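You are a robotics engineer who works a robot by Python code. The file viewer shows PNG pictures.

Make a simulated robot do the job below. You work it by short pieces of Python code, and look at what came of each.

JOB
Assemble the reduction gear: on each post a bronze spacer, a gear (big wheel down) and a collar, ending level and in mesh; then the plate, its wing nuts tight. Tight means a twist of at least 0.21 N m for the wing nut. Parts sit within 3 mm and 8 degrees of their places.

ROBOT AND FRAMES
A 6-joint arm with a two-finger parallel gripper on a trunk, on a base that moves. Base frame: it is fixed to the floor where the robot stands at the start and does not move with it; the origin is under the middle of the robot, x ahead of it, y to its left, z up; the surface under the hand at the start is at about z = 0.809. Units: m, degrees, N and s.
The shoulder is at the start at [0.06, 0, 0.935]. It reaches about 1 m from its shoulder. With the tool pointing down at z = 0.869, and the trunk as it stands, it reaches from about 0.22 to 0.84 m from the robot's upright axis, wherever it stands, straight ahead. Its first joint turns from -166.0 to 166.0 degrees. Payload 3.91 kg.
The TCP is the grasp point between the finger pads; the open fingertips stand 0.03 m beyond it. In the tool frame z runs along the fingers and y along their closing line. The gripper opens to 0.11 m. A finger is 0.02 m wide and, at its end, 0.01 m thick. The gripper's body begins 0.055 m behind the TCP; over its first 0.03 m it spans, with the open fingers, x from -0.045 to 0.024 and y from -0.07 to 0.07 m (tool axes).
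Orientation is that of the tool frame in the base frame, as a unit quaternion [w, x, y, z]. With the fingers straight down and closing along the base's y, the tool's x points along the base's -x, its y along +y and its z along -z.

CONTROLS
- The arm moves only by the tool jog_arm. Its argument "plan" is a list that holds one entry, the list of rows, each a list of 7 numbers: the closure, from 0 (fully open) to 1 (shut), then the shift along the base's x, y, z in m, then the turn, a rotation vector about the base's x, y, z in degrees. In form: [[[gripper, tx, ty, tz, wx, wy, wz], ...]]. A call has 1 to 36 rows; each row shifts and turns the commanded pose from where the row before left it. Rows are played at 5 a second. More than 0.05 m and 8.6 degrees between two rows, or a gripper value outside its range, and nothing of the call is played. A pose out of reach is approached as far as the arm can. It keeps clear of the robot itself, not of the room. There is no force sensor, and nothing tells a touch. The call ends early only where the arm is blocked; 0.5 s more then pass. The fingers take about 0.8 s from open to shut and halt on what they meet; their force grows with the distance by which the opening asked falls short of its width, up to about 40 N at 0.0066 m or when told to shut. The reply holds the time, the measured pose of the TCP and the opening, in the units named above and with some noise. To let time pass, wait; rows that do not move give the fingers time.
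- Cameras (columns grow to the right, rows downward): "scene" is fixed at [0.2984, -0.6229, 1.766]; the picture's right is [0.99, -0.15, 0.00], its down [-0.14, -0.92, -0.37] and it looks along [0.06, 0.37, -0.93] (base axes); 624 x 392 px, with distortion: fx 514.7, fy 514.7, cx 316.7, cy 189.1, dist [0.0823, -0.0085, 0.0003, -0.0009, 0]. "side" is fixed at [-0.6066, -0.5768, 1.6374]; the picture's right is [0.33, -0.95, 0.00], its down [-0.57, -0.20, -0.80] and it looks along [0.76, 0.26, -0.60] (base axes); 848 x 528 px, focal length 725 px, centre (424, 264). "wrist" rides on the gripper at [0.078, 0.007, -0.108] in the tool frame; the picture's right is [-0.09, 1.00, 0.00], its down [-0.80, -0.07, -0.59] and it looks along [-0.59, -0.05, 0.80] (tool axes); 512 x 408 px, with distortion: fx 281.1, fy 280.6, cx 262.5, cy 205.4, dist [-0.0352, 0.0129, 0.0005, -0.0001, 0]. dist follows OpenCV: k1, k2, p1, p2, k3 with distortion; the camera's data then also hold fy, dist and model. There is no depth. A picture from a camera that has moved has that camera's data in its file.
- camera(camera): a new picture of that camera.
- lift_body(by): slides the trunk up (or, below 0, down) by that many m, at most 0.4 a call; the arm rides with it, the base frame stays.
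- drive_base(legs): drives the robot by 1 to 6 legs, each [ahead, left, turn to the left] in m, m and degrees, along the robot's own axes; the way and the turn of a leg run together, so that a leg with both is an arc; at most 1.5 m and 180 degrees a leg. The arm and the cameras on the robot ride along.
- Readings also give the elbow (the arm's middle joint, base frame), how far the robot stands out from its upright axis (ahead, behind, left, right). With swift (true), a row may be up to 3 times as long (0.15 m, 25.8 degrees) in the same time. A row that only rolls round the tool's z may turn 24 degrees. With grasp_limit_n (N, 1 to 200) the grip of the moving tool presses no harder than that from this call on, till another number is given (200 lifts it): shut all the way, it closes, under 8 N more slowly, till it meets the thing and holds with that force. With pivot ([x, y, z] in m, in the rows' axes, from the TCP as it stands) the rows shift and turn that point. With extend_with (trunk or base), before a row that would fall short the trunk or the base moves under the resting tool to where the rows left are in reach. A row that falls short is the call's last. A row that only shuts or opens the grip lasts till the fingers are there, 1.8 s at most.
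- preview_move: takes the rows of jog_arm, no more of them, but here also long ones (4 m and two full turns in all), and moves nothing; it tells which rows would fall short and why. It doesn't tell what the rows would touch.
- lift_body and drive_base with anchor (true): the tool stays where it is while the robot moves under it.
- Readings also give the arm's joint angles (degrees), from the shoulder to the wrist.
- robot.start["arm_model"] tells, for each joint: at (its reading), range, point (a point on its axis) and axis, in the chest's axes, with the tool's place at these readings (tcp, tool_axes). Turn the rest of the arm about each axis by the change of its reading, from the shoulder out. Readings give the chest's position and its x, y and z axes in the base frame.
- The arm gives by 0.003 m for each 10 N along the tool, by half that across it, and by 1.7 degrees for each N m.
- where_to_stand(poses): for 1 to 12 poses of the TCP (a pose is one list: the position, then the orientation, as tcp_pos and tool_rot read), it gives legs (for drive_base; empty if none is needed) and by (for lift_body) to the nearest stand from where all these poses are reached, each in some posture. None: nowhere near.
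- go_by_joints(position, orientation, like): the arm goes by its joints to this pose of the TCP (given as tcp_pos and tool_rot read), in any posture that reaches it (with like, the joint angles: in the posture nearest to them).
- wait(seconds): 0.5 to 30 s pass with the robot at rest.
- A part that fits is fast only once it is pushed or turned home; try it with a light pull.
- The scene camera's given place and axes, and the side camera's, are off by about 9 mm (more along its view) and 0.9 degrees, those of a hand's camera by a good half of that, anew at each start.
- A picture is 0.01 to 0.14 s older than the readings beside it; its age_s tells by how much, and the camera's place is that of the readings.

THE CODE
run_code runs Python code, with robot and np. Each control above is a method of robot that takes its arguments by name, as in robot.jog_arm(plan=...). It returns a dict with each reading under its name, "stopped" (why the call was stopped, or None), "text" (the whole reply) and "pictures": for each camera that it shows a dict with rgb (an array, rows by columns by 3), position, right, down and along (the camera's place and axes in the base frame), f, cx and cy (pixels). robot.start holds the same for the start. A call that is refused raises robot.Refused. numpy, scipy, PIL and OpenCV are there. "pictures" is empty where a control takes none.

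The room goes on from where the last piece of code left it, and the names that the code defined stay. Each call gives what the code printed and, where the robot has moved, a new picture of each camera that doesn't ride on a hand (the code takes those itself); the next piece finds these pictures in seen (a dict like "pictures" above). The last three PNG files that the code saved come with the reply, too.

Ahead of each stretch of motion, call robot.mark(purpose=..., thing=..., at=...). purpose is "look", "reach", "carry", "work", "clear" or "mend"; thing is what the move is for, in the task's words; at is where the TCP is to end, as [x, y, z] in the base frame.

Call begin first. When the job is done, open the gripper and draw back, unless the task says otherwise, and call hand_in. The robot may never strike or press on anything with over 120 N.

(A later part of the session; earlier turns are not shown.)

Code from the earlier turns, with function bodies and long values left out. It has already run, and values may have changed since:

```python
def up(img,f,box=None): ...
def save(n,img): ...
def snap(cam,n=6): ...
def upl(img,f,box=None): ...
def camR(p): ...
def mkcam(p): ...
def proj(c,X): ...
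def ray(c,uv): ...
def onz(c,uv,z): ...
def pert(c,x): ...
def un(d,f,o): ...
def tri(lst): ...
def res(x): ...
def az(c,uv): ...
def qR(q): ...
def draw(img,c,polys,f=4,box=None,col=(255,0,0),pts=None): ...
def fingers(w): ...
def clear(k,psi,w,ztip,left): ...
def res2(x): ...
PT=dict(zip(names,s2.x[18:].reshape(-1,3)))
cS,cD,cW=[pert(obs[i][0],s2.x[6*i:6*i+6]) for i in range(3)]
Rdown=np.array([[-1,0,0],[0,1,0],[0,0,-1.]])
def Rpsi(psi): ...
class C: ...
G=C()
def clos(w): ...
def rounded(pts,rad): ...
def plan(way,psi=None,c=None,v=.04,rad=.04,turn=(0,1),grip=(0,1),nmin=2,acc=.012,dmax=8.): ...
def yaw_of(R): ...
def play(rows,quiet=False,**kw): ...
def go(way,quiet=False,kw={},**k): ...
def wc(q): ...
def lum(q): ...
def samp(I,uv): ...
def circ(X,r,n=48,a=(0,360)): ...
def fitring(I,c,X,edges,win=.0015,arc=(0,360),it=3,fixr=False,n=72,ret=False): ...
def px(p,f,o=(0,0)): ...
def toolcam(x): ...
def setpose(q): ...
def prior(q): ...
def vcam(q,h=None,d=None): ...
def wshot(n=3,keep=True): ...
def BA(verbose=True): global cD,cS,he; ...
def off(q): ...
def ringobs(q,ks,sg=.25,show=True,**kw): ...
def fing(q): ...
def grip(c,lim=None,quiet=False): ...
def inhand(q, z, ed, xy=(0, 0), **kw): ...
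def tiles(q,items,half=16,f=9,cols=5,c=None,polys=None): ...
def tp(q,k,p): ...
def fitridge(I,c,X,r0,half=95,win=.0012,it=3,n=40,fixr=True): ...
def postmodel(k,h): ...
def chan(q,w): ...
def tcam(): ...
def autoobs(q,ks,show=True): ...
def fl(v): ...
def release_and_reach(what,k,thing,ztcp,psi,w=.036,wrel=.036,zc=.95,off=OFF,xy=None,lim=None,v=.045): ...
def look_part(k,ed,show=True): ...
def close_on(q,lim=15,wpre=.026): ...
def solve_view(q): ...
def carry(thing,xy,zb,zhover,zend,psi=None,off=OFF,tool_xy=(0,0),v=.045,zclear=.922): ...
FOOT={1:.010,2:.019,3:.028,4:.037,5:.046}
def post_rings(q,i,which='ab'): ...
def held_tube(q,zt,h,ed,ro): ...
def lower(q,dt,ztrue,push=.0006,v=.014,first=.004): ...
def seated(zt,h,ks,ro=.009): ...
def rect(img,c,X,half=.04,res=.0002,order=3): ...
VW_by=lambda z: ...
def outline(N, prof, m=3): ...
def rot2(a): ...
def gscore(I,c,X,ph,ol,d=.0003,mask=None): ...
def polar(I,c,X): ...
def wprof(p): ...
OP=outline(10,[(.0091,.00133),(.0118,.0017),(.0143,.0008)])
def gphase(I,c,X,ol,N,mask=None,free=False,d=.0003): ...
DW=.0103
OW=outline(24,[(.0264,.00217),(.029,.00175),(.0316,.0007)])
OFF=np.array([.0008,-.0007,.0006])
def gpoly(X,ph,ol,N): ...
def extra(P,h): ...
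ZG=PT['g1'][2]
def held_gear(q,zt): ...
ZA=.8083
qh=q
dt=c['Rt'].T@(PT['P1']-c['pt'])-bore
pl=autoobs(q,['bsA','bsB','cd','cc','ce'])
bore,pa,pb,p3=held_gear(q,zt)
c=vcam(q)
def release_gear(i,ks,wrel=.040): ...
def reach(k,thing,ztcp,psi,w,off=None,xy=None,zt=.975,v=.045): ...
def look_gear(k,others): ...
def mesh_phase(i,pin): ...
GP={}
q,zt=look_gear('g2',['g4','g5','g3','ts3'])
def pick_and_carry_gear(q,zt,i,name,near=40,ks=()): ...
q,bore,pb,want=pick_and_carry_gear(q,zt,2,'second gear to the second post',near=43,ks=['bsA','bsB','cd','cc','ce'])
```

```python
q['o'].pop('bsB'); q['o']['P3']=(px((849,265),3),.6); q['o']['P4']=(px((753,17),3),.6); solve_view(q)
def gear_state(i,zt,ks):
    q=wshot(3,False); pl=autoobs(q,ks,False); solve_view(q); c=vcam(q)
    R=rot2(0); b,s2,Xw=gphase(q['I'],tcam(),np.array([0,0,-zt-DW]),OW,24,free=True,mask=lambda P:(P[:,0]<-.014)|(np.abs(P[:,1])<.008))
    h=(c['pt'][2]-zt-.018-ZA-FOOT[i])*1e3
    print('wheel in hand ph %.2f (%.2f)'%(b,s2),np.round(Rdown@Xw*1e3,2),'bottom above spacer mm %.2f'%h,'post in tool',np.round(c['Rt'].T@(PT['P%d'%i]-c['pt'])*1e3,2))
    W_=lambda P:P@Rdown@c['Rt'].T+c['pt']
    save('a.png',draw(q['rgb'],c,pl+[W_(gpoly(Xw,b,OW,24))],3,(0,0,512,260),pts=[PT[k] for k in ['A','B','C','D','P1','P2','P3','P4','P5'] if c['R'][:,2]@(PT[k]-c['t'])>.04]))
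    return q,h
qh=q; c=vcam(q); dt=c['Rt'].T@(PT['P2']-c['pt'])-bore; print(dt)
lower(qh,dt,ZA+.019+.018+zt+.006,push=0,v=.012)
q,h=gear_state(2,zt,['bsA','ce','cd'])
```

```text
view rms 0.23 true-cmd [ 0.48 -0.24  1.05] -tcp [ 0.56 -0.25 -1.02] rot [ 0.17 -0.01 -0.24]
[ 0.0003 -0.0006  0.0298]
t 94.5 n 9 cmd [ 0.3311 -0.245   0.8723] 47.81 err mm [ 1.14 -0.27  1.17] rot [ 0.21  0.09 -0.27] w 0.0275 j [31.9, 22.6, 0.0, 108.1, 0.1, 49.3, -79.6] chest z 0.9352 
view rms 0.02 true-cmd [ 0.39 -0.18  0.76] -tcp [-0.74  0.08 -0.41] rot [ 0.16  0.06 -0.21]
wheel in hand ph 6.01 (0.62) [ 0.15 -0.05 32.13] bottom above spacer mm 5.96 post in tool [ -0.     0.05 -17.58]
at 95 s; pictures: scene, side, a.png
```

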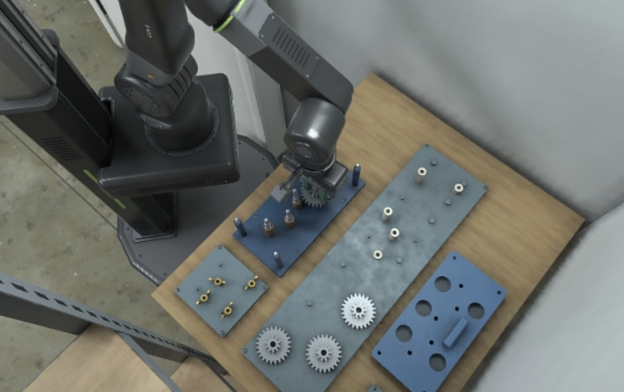

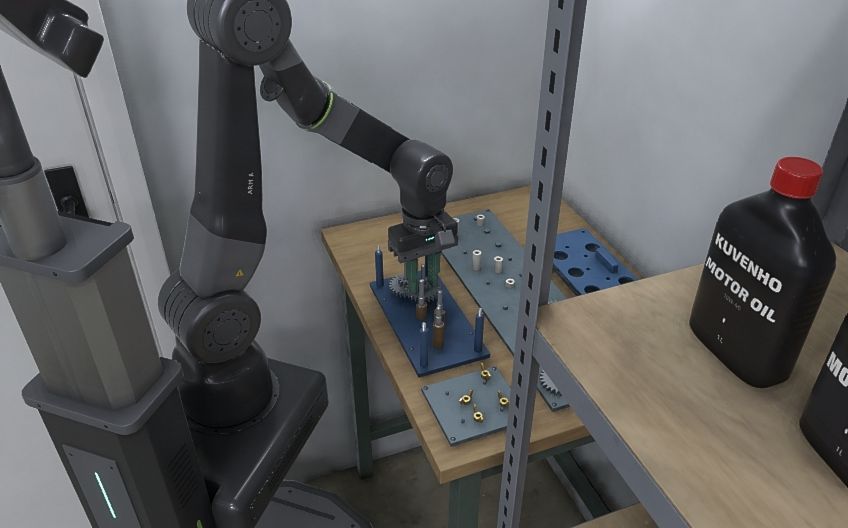

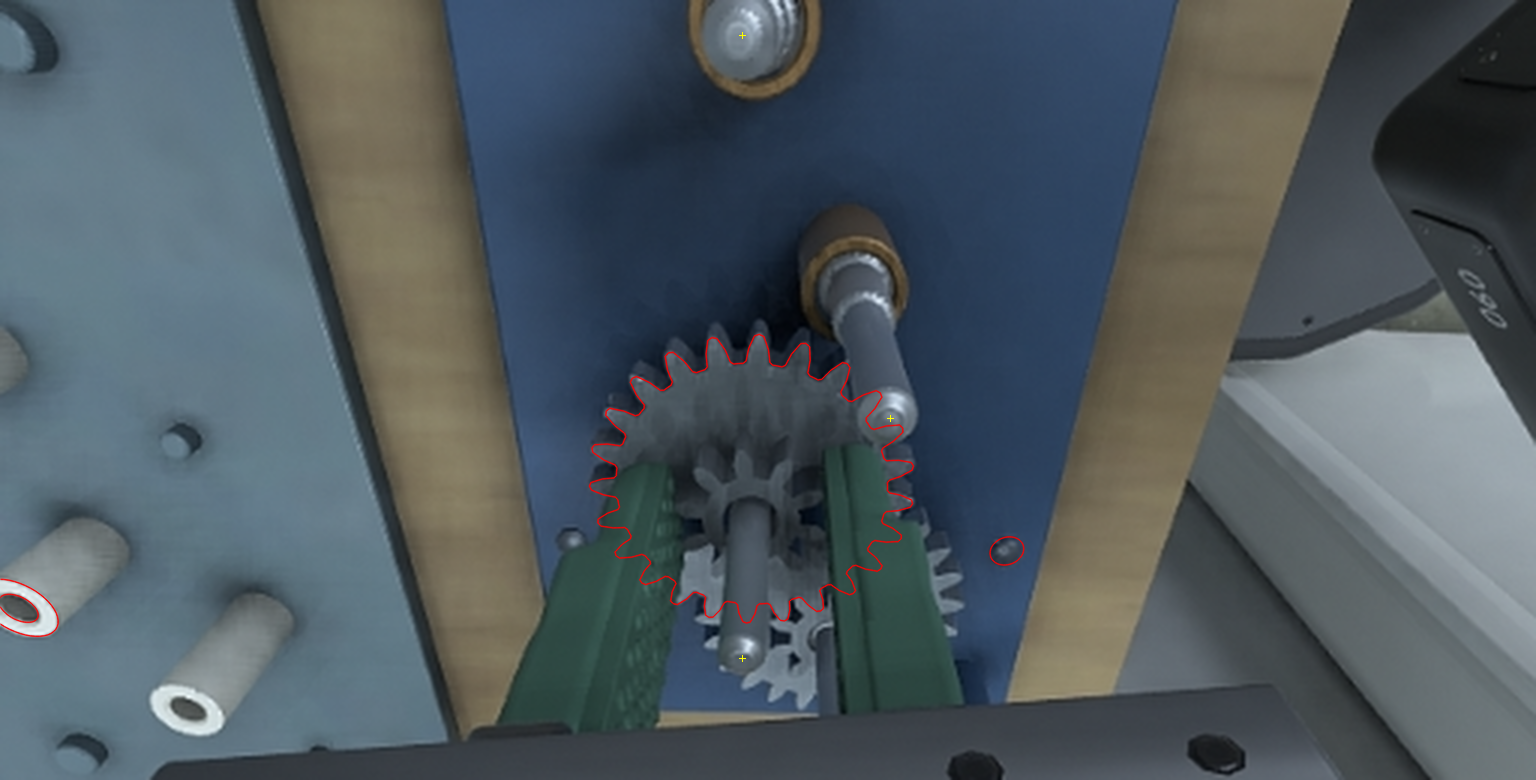

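```python
go([G.p-[0,0,h/1e3+.0004]],v=.004,acc=.004)
q,h=gear_state(2,zt,['bsA','cc']); assert h<1.2
GP[2]=release_gear(2,['bsA','cc'])
reach('g3','third gear',ZG+.022,24.4,.046)
q,zt=look_gear('g3',['g5','hD','h3'])
for uv in [(117,331),(175,392),(181,392),(130,334),(91,323),(100,323)]: print(onz(cS,uv,1.1025))
for uv in [(538,312),(700,528),(660,528),(700,266)]: print(onz(cD,uv,1.1025))
```

```text
t 95.3 n 3 cmd [ 0.3311 -0.245   0.866 ] 47.81 err mm [ 0.44 -0.77  1.73] rot [ 0.21  0.09 -0.27] w 0.0275 j [31.9, 23.3, 0.0, 108.3, 0.1, 48.5, -79.6] chest z 0.9353 
view rms 0.06 true-cmd [ 1.07 -0.02  1.84] -tcp [0.64 0.75 0.11] rot [ 0.16  0.05 -0.24]
wheel in hand ph 6.00 (0.67) [ 0.17 -0.05 32.13] bottom above spacer mm 0.68 post in tool [  0.57   0.45 -22.86]
view rms 0.04 true-cmd [ 0.77 -0.81  1.14] -tcp [ 0.53  0.75 -0.29] rot [ 0.13 -0.04 -0.21]
gear 2 wheel 8.57 (0.73) pinion 11.50 (0.72) -> 11.57 centre off [ 0.8  -0.07]
t 99.9 n 14 cmd [ 0.3737 -0.4772  0.8475] 24.4 err mm [-0.12 -1.44 -1.26] rot [ 0.02 -0.11  0.09] w 0.0455 j [50.2, 46.0, 0.0, 72.5, 0.1, 61.4, -74.7] chest z 0.9353 
g3 in tool mm [-0.45 -0.48 21.22] r [5.29] 0.026 vs map [ 0.03 -0.42  0.  ]
view rms 0.04 true-cmd [ 0.24 -0.48 -0.23] -tcp [0.36 0.97 1.03] rot [ 0.11 -0.07  0.04]
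pinion 24.36 0.66 wheel 0.60 0.54 t [-0.42 -0.47 21.17]
[ 0.0497 -0.4987  1.1025]
[ 0.1184 -0.5802  1.1025]
[ 0.1254 -0.5814  1.1025]
[ 0.0655 -0.5049  1.1025]
[ 0.018  -0.4838  1.1025]
[ 0.0289 -0.4856  1.1025]
[ 0.0199 -0.4931  1.1025]
[-0.2092 -0.6781  1.1025]
[-0.2201 -0.6467  1.1025]
[ 0.1718 -0.6641  1.1025]
at 100 s; pictures: scene, side, b.png, a.png
```

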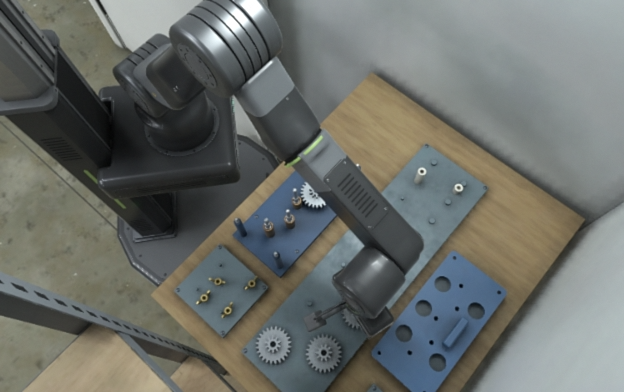

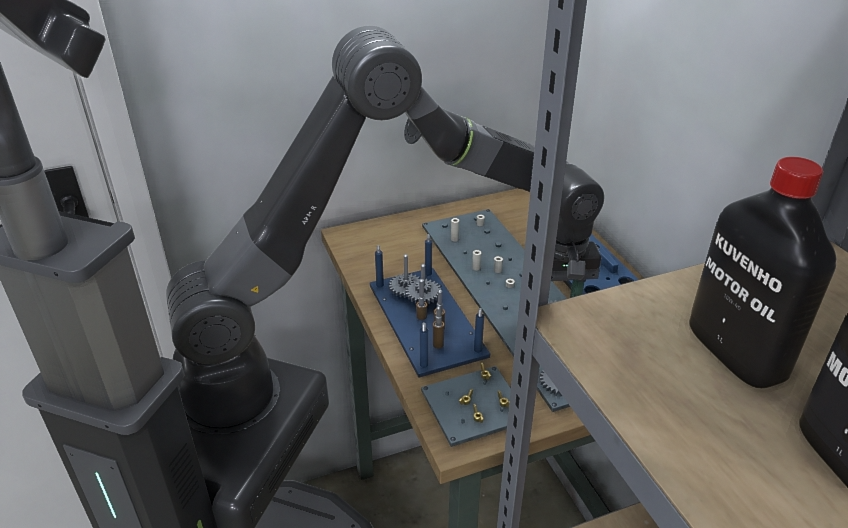

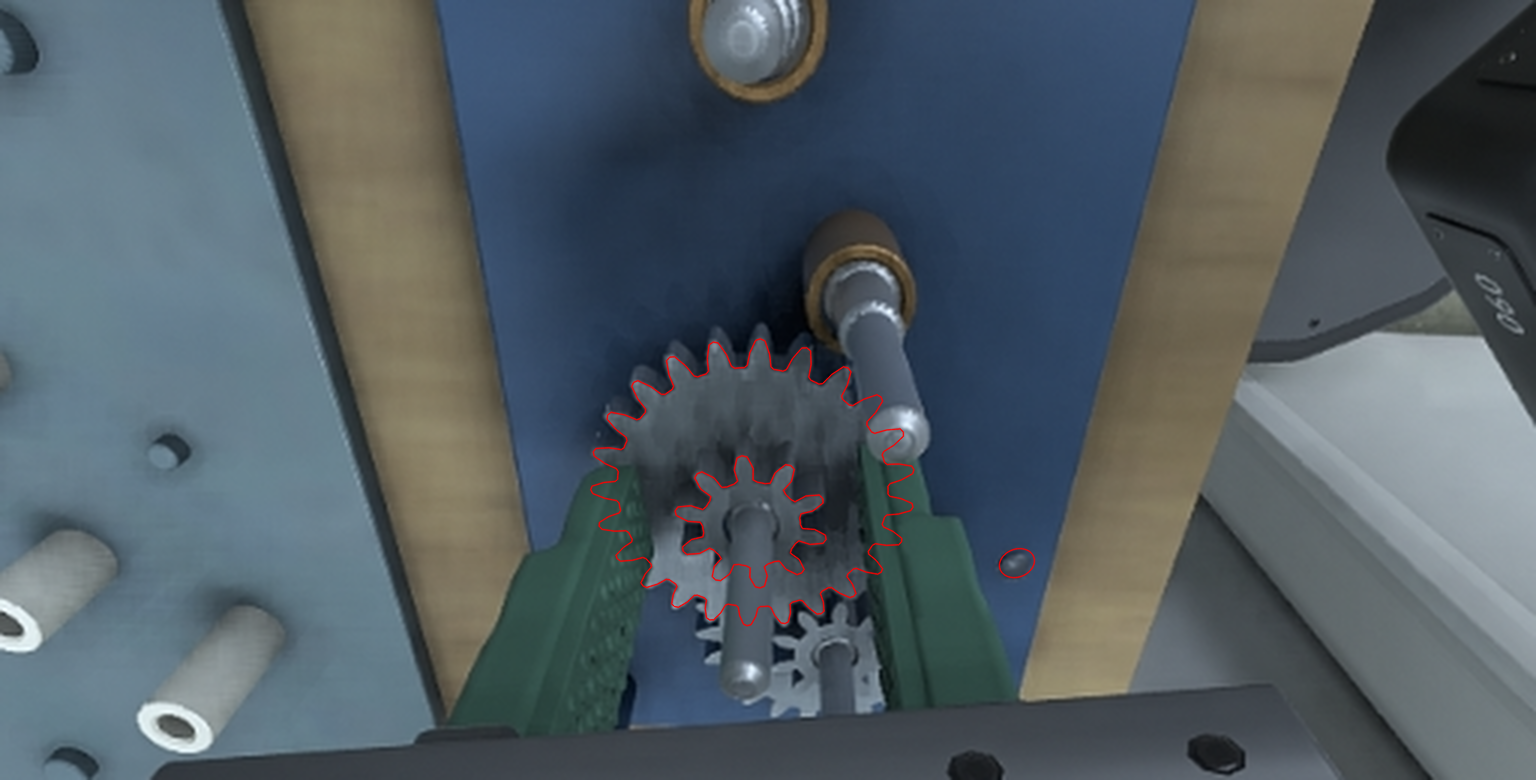

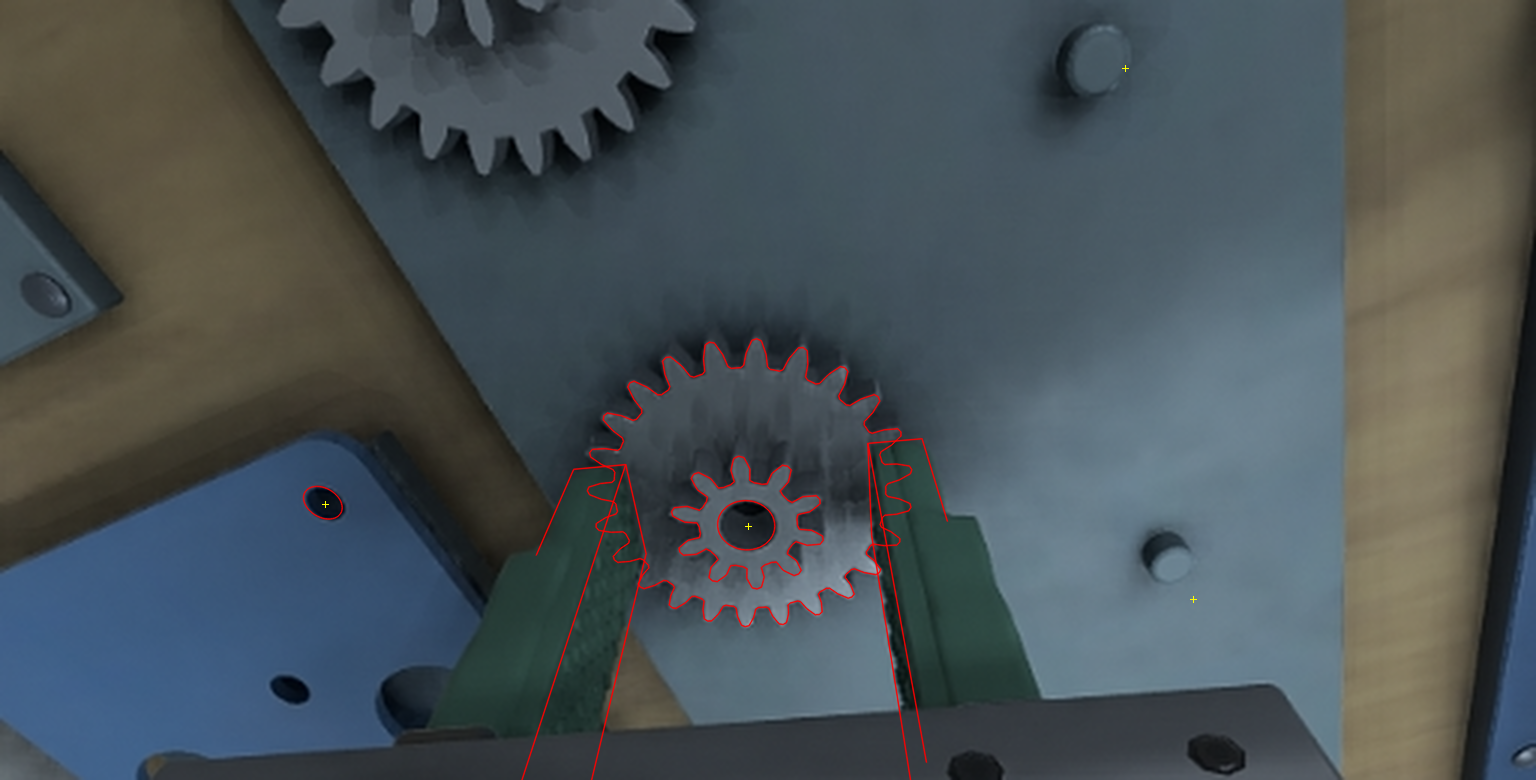

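```python
ZA=.8088
q,bore,pb,want=pick_and_carry_gear(q,zt,3,'third gear to the middle post',near=36,ks=['bsC','bsD','bsA','cd','cc','ce'])
```

```text
t 100.9 n 2 cmd [ 0.3743 -0.4774  0.8475] 24.4 err mm [-0.2   0.31  1.24] rot [ 0.09  0.14 -0.03] w 0.0277 j [50.0, 46.0, 0.0, 72.5, -0.2, 61.5, -74.4] chest z 0.9353 
 held bore [ 0.48 -0.06 21.17] [5.26] pinion ph 0.02 (0.55) wheel ph 5.91 (0.78) wheel centre [ 0.5  -0.02 31.47]
want wheel 9.552057042510658 psi 33.642516348037574
t 103.7 n 12 cmd [ 0.2901 -0.2555  0.9406] 33.64 err mm [-0.01  0.21  0.83] rot [ 0.29 -0.15 -0.18] w 0.0276 j [37.2, 12.8, 0.0, 106.2, 0.4, 60.9, -70.9] chest z 0.9351 
bsC [4.14] 0.111 [-0.34 -0.49  0.  ]
bsA [4.09] 0.129 [-0.58 -0.69  0.  ]
cd [3.94 8.01] 0.148 [-0.66 -0.5   0.  ]
ce [4.04 7.89] 0.119 [-0.46 -0.51  0.  ]
view rms 0.06 true-cmd [0.41 0.33 0.57] -tcp [ 0.42  0.12 -0.26] rot [ 0.25 -0.18 -0.15]
 held bore [ 0.47 -0.04 21.17] [5.25] pinion ph 0.02 (0.54) wheel ph 5.93 (0.62) wheel centre [ 0.52 -0.06 31.47]
post in tool [ 0.97 -1.23 50.37] wheel phase error -0.15
at 104 s; pictures: scene, side, a.png
```

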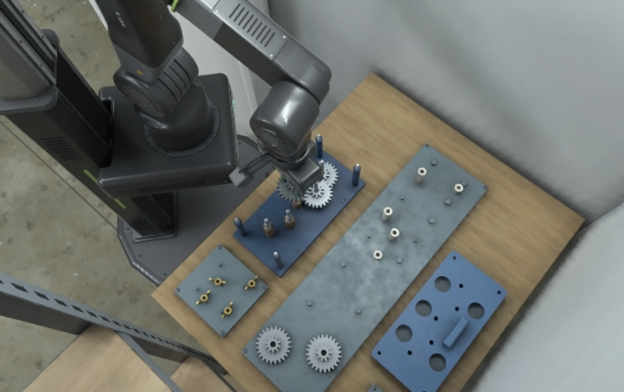

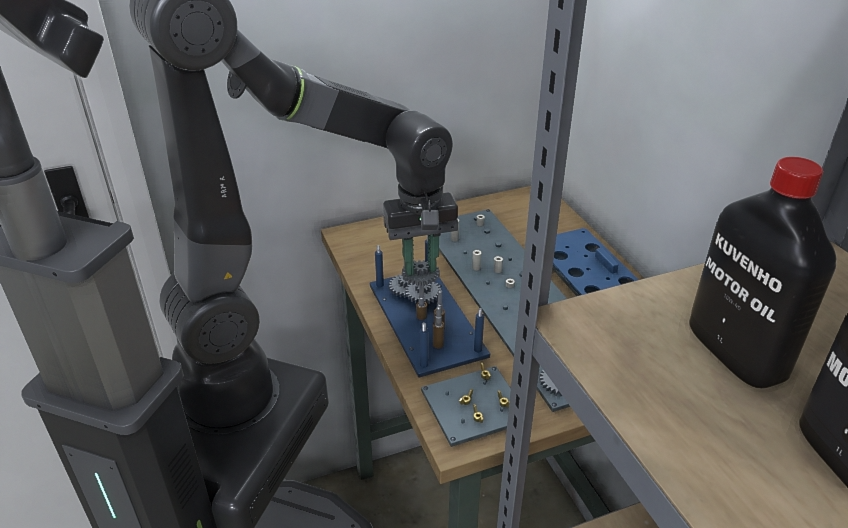

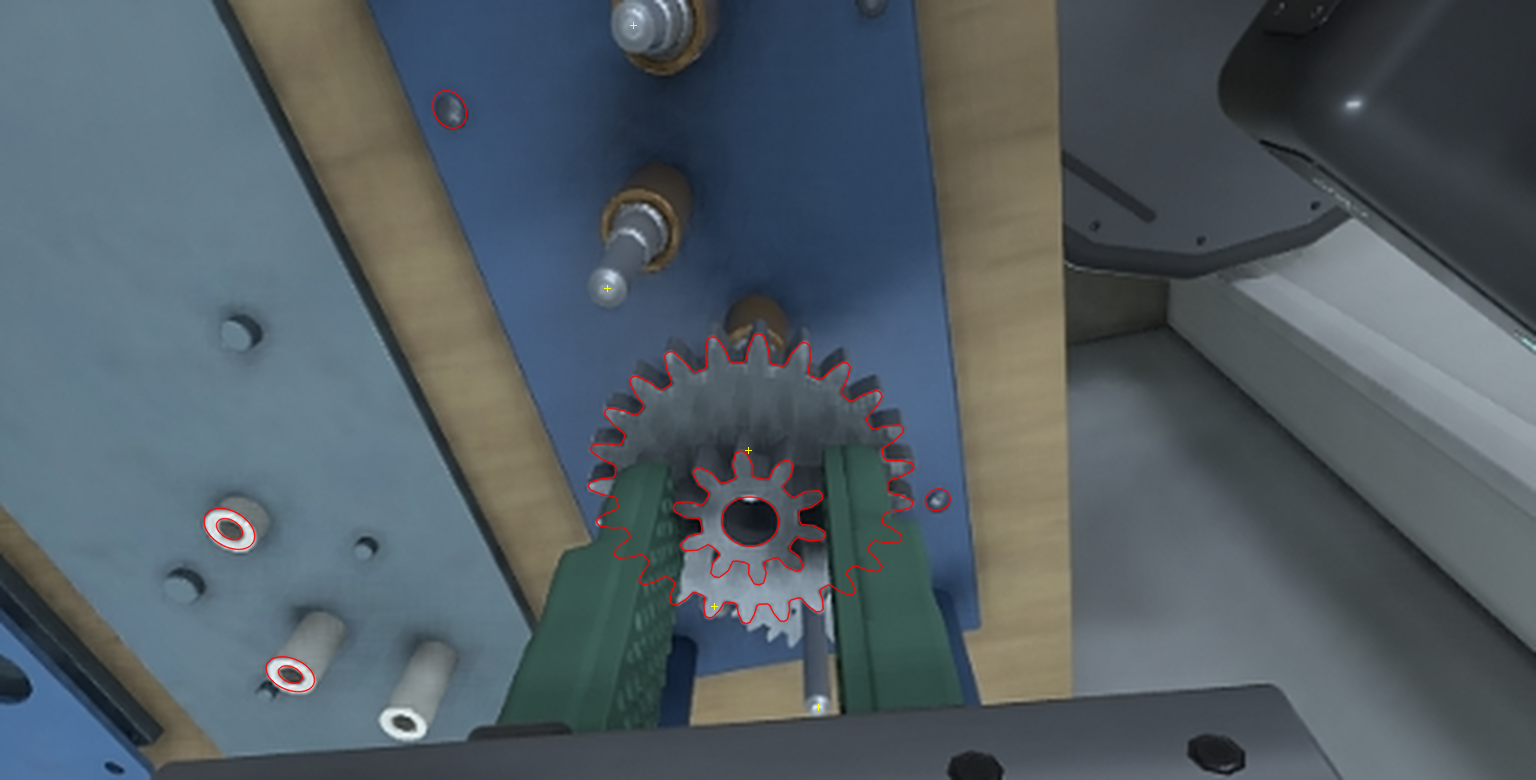

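```python
def scene_phase(i,mask):
    S=snap('scene',5); I=lum(S); X=np.r_[PT['P%d'%i][:2],ZA+FOOT[i]+.018-DW]
    b,s2,Xw=gphase(I,cS,X,OW,24,free=True,mask=mask,d=.0006); print('scene: gear',i,'wheel %.2f (%.2f)'%(b,s2),np.round((Xw-X)*1e3,2),'expected',round(GP[i][1],2)); return b
b=scene_phase(2,lambda P:P[:,1]<-.005); assert abs((b-GP[2][1]+7.5)%15-7.5)<1.2
def lower_gear(q,i,bore,zt):
    c=vcam(q); dt=c['Rt'].T@(PT['P%d'%i]-c['pt'])-bore; d=c['Rt']@np.r_[dt[:2],0]; xy=G.p[:2]+d[:2]
    z=ZA+FOOT[i]+.018+zt-.0008-.0003; L=G.p[2]-z
    steps=[.004,.008]; rest=L-.012-.015
    if rest>0: n=int(np.ceil(rest/.012)); steps+=[rest/n]*n; steps+=[.005,.004,.003,.002,.001]
    else: n=int(np.ceil((L-.012)/.004)); steps+=[(L-.012)/n]*n
    rows=[[G.c,0.,0.,-float(s_),0,0,0] for s_ in steps]; rows[0][1:3]=[float(d[0]),float(d[1])]
    play(rows)
lower_gear(q,3,bore,zt)
q,h=gear_state(3,zt,['bsC','bsD','bsA','ce'])
```

```text
scene: gear 2 wheel 8.50 (0.81) [0.69 0.4  0.  ] expected 8.57
t 106.1 n 11 cmd [ 0.2904 -0.2568  0.8749] 33.64 err mm [ 0.45 -0.23  1.13] rot [ 0.03 -0.11 -0.18] w 0.0276 j [37.2, 20.0, 0.0, 111.2, 0.0, 48.7, -70.8] chest z 0.9352 
view rms 0.09 true-cmd [ 0.48 -0.05  1.47] -tcp [0.04 0.18 0.34] rot [-0.03 -0.18 -0.14]
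wheel in hand ph 5.73 (0.68) [ 0.48 -0.09 31.47] bottom above spacer mm 0.37 post in tool [  0.04   0.38 -14.42]
at 106 s; pictures: scene, side, a.png
```

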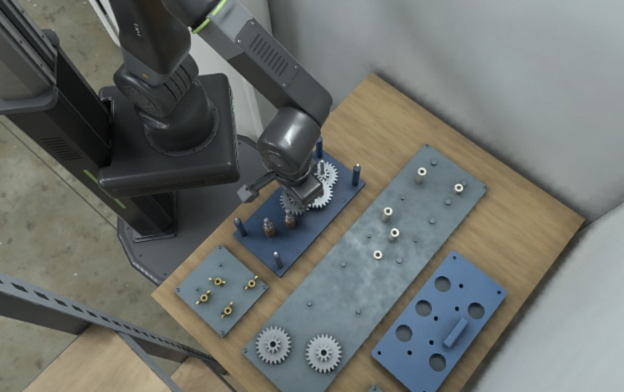

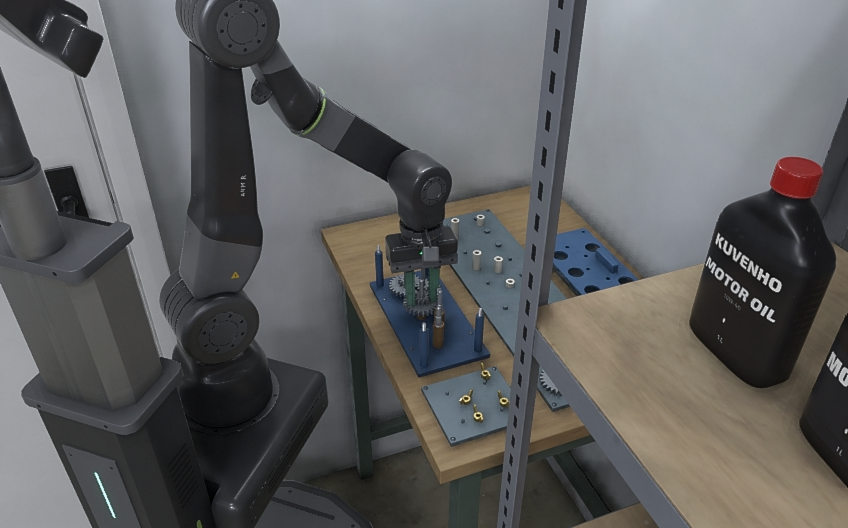

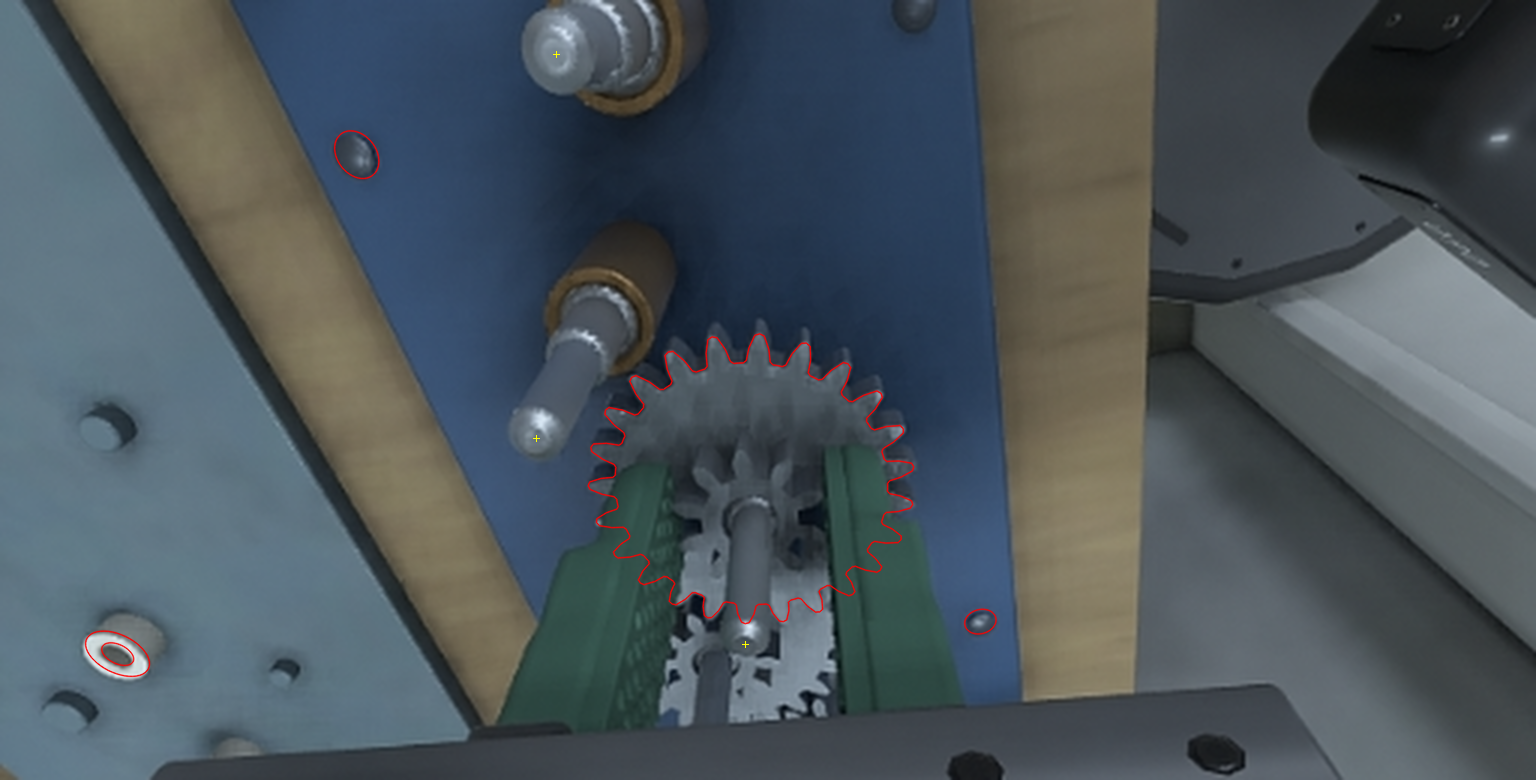

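```python
GP[3]=release_gear(3,['bsC','bsA','ce'])
reach('g5','fourth gear',ZG+.022,28.5,.046)
q,zt=look_gear('g5',['g4','hD','ts3'])
```

```text
view rms 0.11 true-cmd [-0.26 -0.46  1.45] -tcp [0.8  0.17 0.82] rot [ 0.06 -0.1  -0.22]
gear 3 wheel 9.64 (0.80) pinion 33.50 (0.69) -> 33.64 centre off [0.19 0.22]
t 110.2 n 15 cmd [ 0.3007 -0.5393  0.8475] 28.5 err mm [-0.02 -0.07 -0.86] rot [ 0.19  0.17 -0.01] w 0.0456 j [59.5, 48.1, 0.0, 68.5, -0.1, 63.6, -87.9] chest z 0.9347 
g5 in tool mm [-0.38 -1.68 21.64] r [5.31] 0.041 vs map [ 0.25 -0.48  0.  ]
view rms 0.06 true-cmd [ 0.08  0.65 -0.29] -tcp [0.11 0.73 0.57] rot [ 0.18  0.12 -0.2 ]
pinion 27.86 0.54 wheel 10.36 0.59 t [-0.07 -1.62 21.11]
at 110 s; pictures: scene, side, b.png, a.png
```

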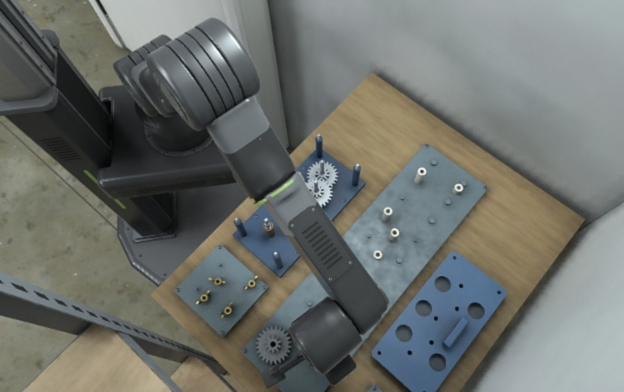

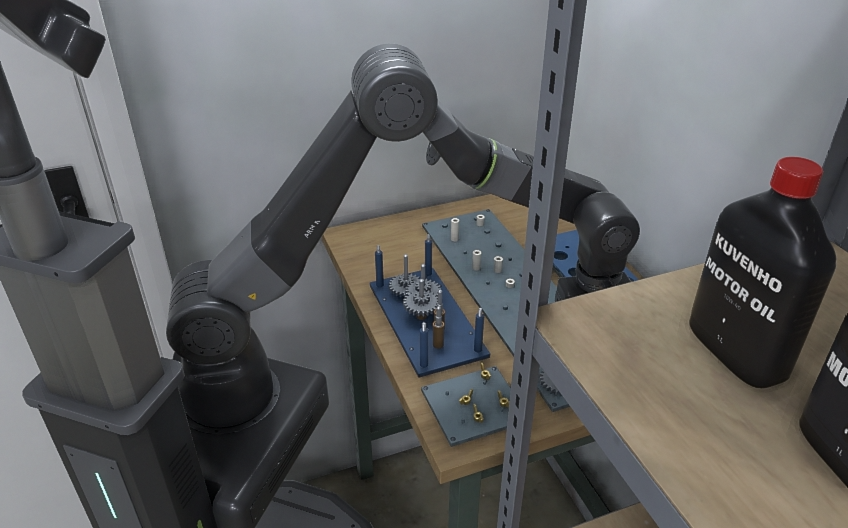

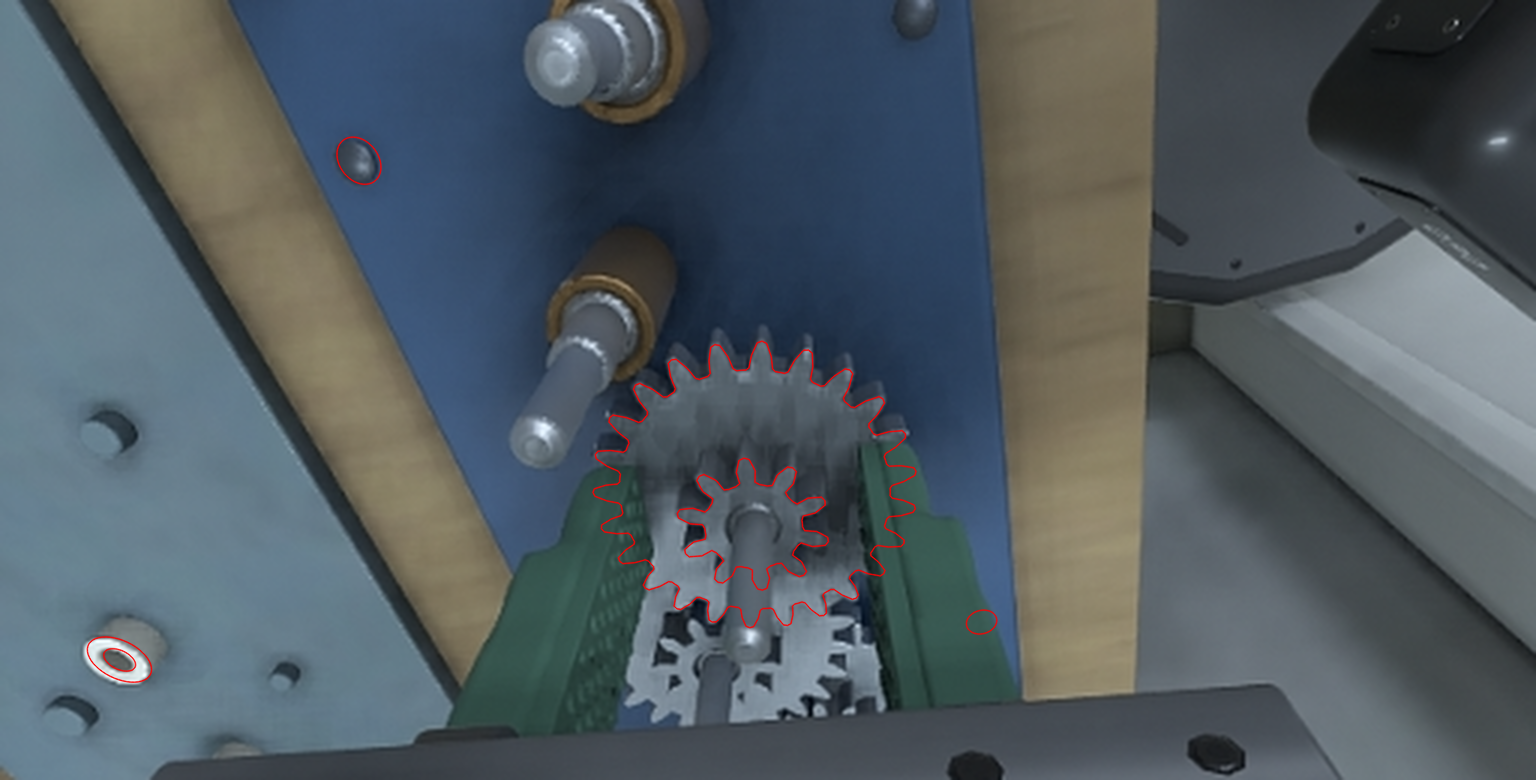

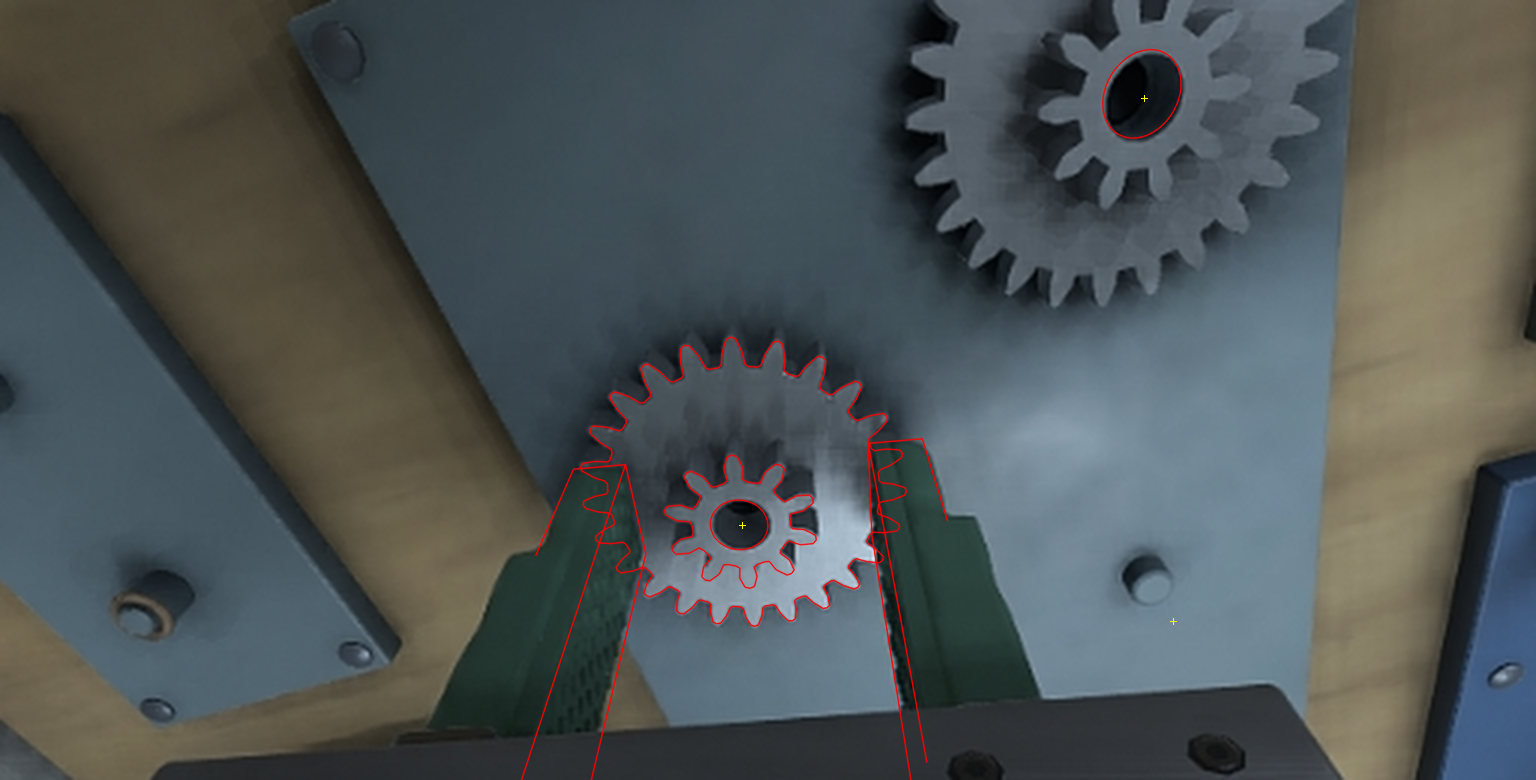

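```python
qside=q
q,bore,pb,want=pick_and_carry_gear(q,zt,4,'fourth gear to the fourth post',near=40,ks=['bsC','bsD','bsA','cd','ce'])
save('b.png',upl(qside['rgb'],10,(0,110,90,250)))
```

```text
t 111.5 n 2 cmd [ 0.3016 -0.5407  0.8475] 28.5 err mm [-0.65 -1.38  0.74] rot [ 0.    0.   -0.15] w 0.0278 j [59.6, 48.2, 0.0, 68.3, -0.1, 63.5, -88.0] chest z 0.9346 
 held bore [ 0.01  0.01 21.11] [5.28] pinion ph 0.34 (0.48) wheel ph 12.17 (0.81) wheel centre [-0.03  0.04 31.41]
want wheel 11.339626765135904 psi 44.17096225082946
t 114.9 n 12 cmd [ 0.2722 -0.2944  0.9405] 44.17 err mm [ 0.89 -2.07 -1.11] rot [-0.06 -0.15  0.24] w 0.0277 j [43.8, 15.3, 0.0, 103.7, -0.1, 60.8, -88.2] chest z 0.9355 
bsC [4.15] 0.074 [ 0.49 -0.43  0.  ]
bsD [4.14] 0.074 [ 0.3 -0.2  0. ]
bsA [4.26] 0.127 [0.27 0.11 0.  ]
cd [3.9  7.96] 0.125 [ 0.82 -0.77  0.  ]
ce [4.15 8.02] 0.136 [ 0.69 -0.83  0.  ]
view rms 0.15 true-cmd [ 0.65 -0.59 -1.02] -tcp [-0.25  1.48  0.09] rot [-0.03 -0.08  0.18]
 held bore [ 0.    0.02 21.11] [5.25] pinion ph 35.71 (0.54) wheel ph 12.41 (0.71) wheel centre [ 0.02  0.21 31.41]
post in tool [ 0.01 -0.11 48.88] wheel phase error 0.18
at 115 s; pictures: scene, side, a.png, b.png
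```

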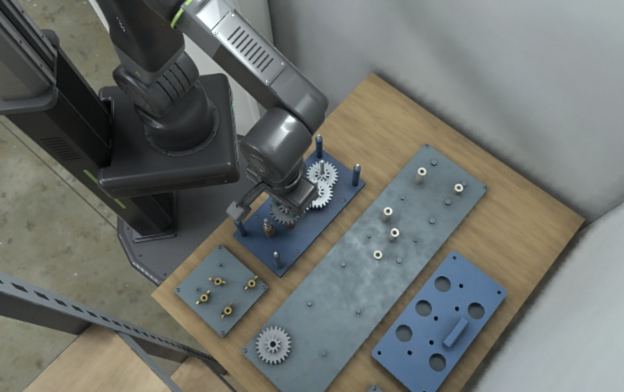

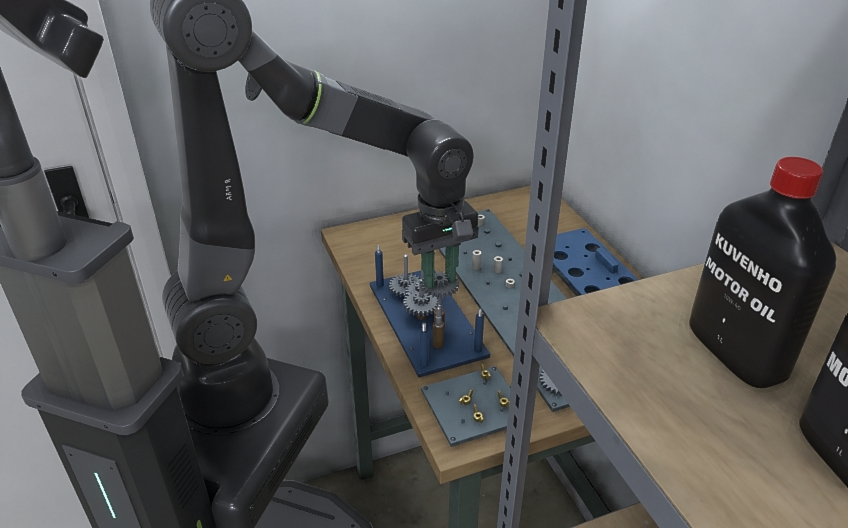

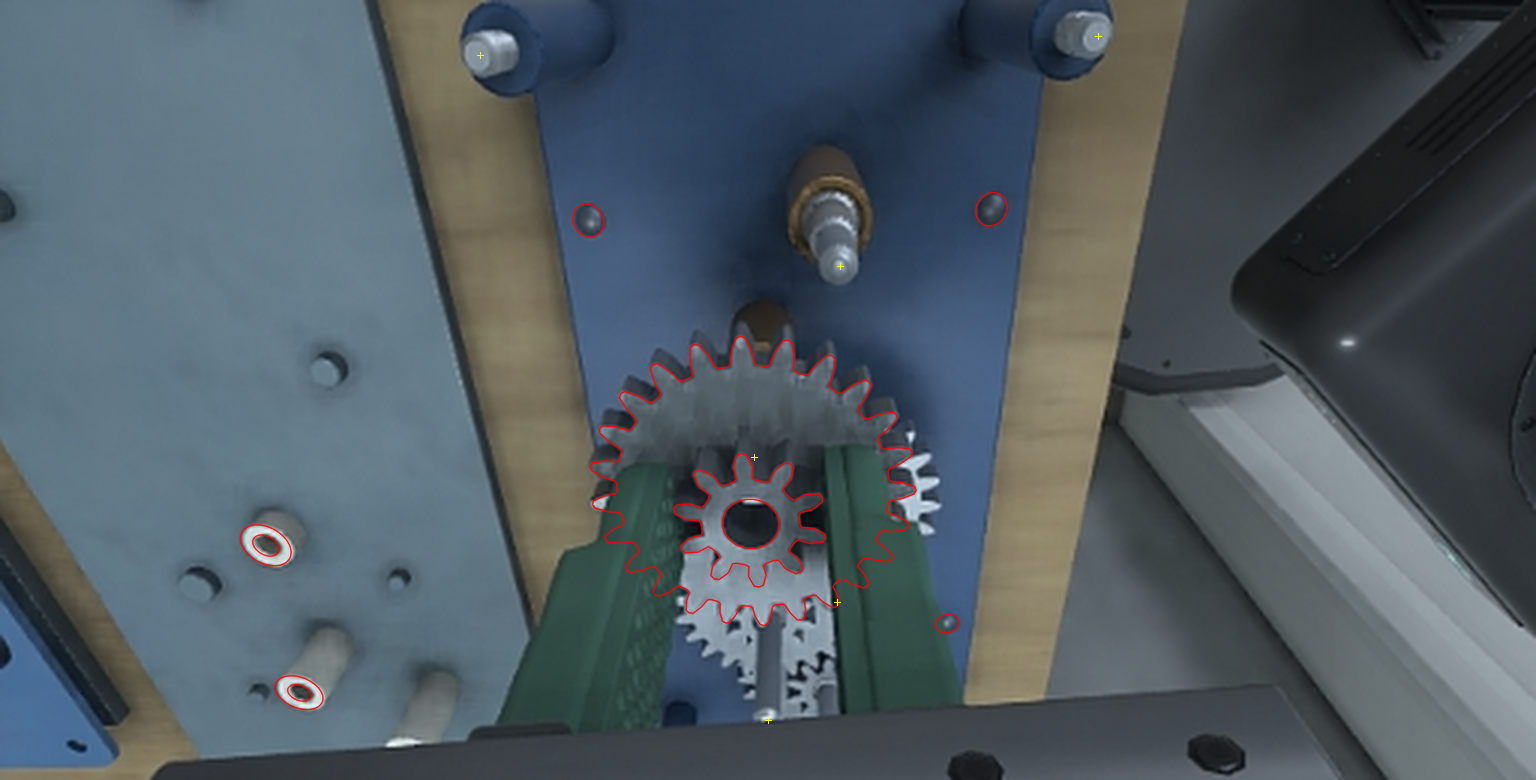

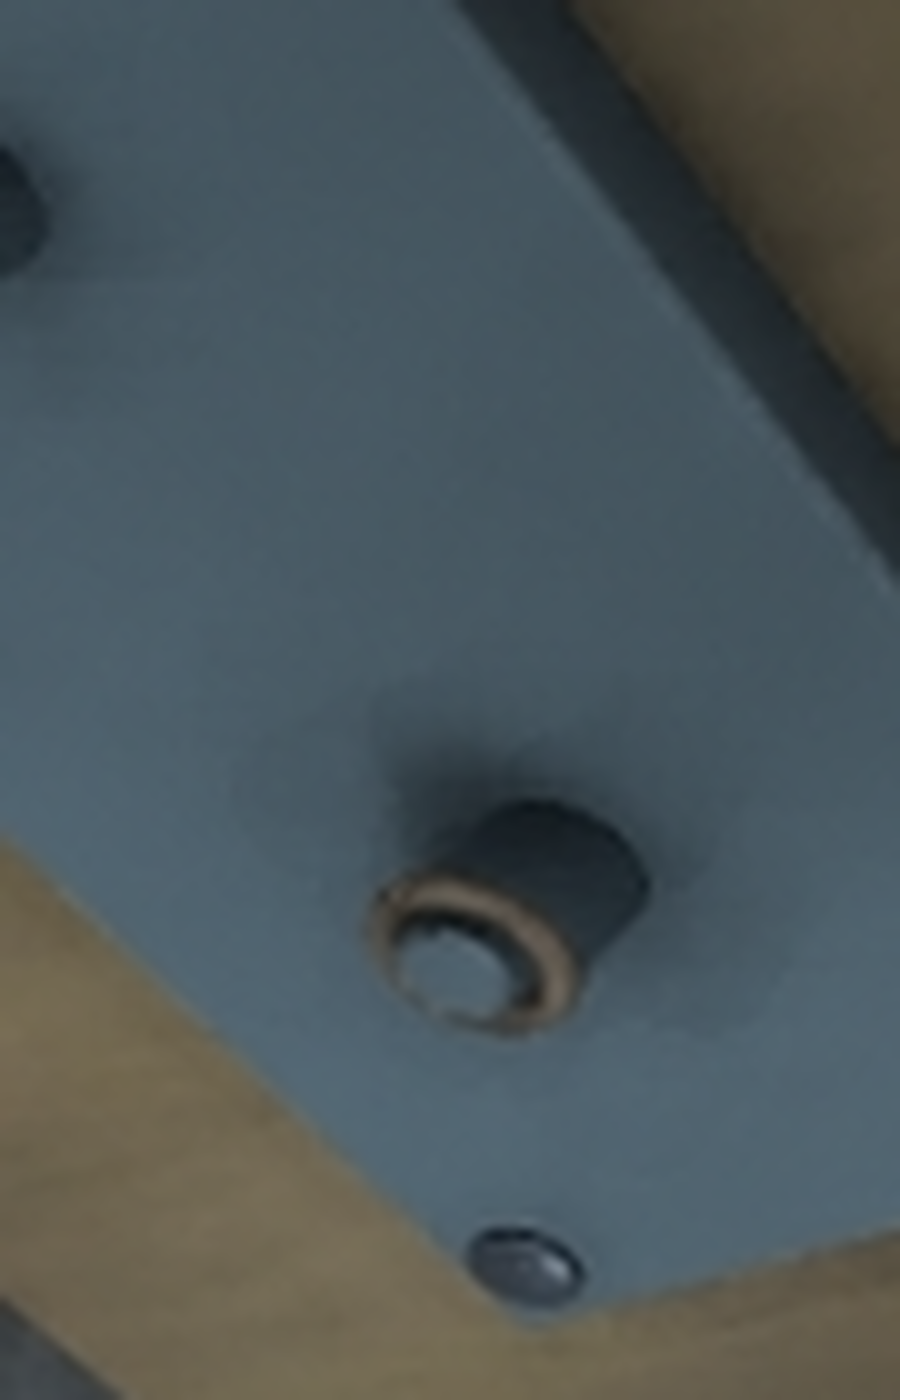

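```python
q['o']['C']=(px((478,54),3),.5); q['o']['D']=(px((1095,36),3),.5); q['o']['P5']=(px((839,266),3),.5); solve_view(q)
def lower_gear(q,i,bore,zt):
    c=vcam(q); dt=c['Rt'].T@(PT['P%d'%i]-c['pt'])-bore; d=c['Rt']@np.r_[dt[:2],0]; xy=G.p[:2]+d[:2]; print(np.round(dt*1e3,2))
    oz=.5*.0006+.5*(c['pt'][2]-G.p[2])
    z=ZA+FOOT[i]+.018+zt-oz-.0003; L=G.p[2]-z
    steps=[.004,.008]; rest=L-.012-.015
    n=int(np.ceil(rest/.012)); steps+=[rest/n]*n; steps+=[.005,.004,.003,.002,.001]
    rows=[[G.c,0.,0.,-float(s_),0,0,0] for s_ in steps]; rows[0][1:3]=[float(d[0]),float(d[1])]
    play(rows)
lower_gear(q,4,bore,zt)
q,h=gear_state(4,zt,['bsC','bsD','ce'])
```

```text
view rms 0.20 true-cmd [ 0.5  -0.38 -1.  ] -tcp [-0.39  1.69  0.11] rot [-0.08 -0.1   0.16]
[ 0.03 -0.33 27.78]
t 117.0 n 10 cmd [ 0.2724 -0.2947  0.8848] 44.17 err mm [ 1.38 -0.81  0.89] rot [-0.06 -0.15  0.24] w 0.0277 j [43.9, 20.9, 0.0, 107.6, -0.1, 51.2, -88.2] chest z 0.9356 
view rms 0.06 true-cmd [ 0.79 -0.78  0.73] -tcp [-0.59  0.03 -0.15] rot [-0.02 -0.09  0.16]
wheel in hand ph 12.31 (0.58) [-0.1   0.15 31.41] bottom above spacer mm 0.63 post in tool [-0.08  0.39 -5.07]
at 117 s; pictures: scene, side, a.png
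```

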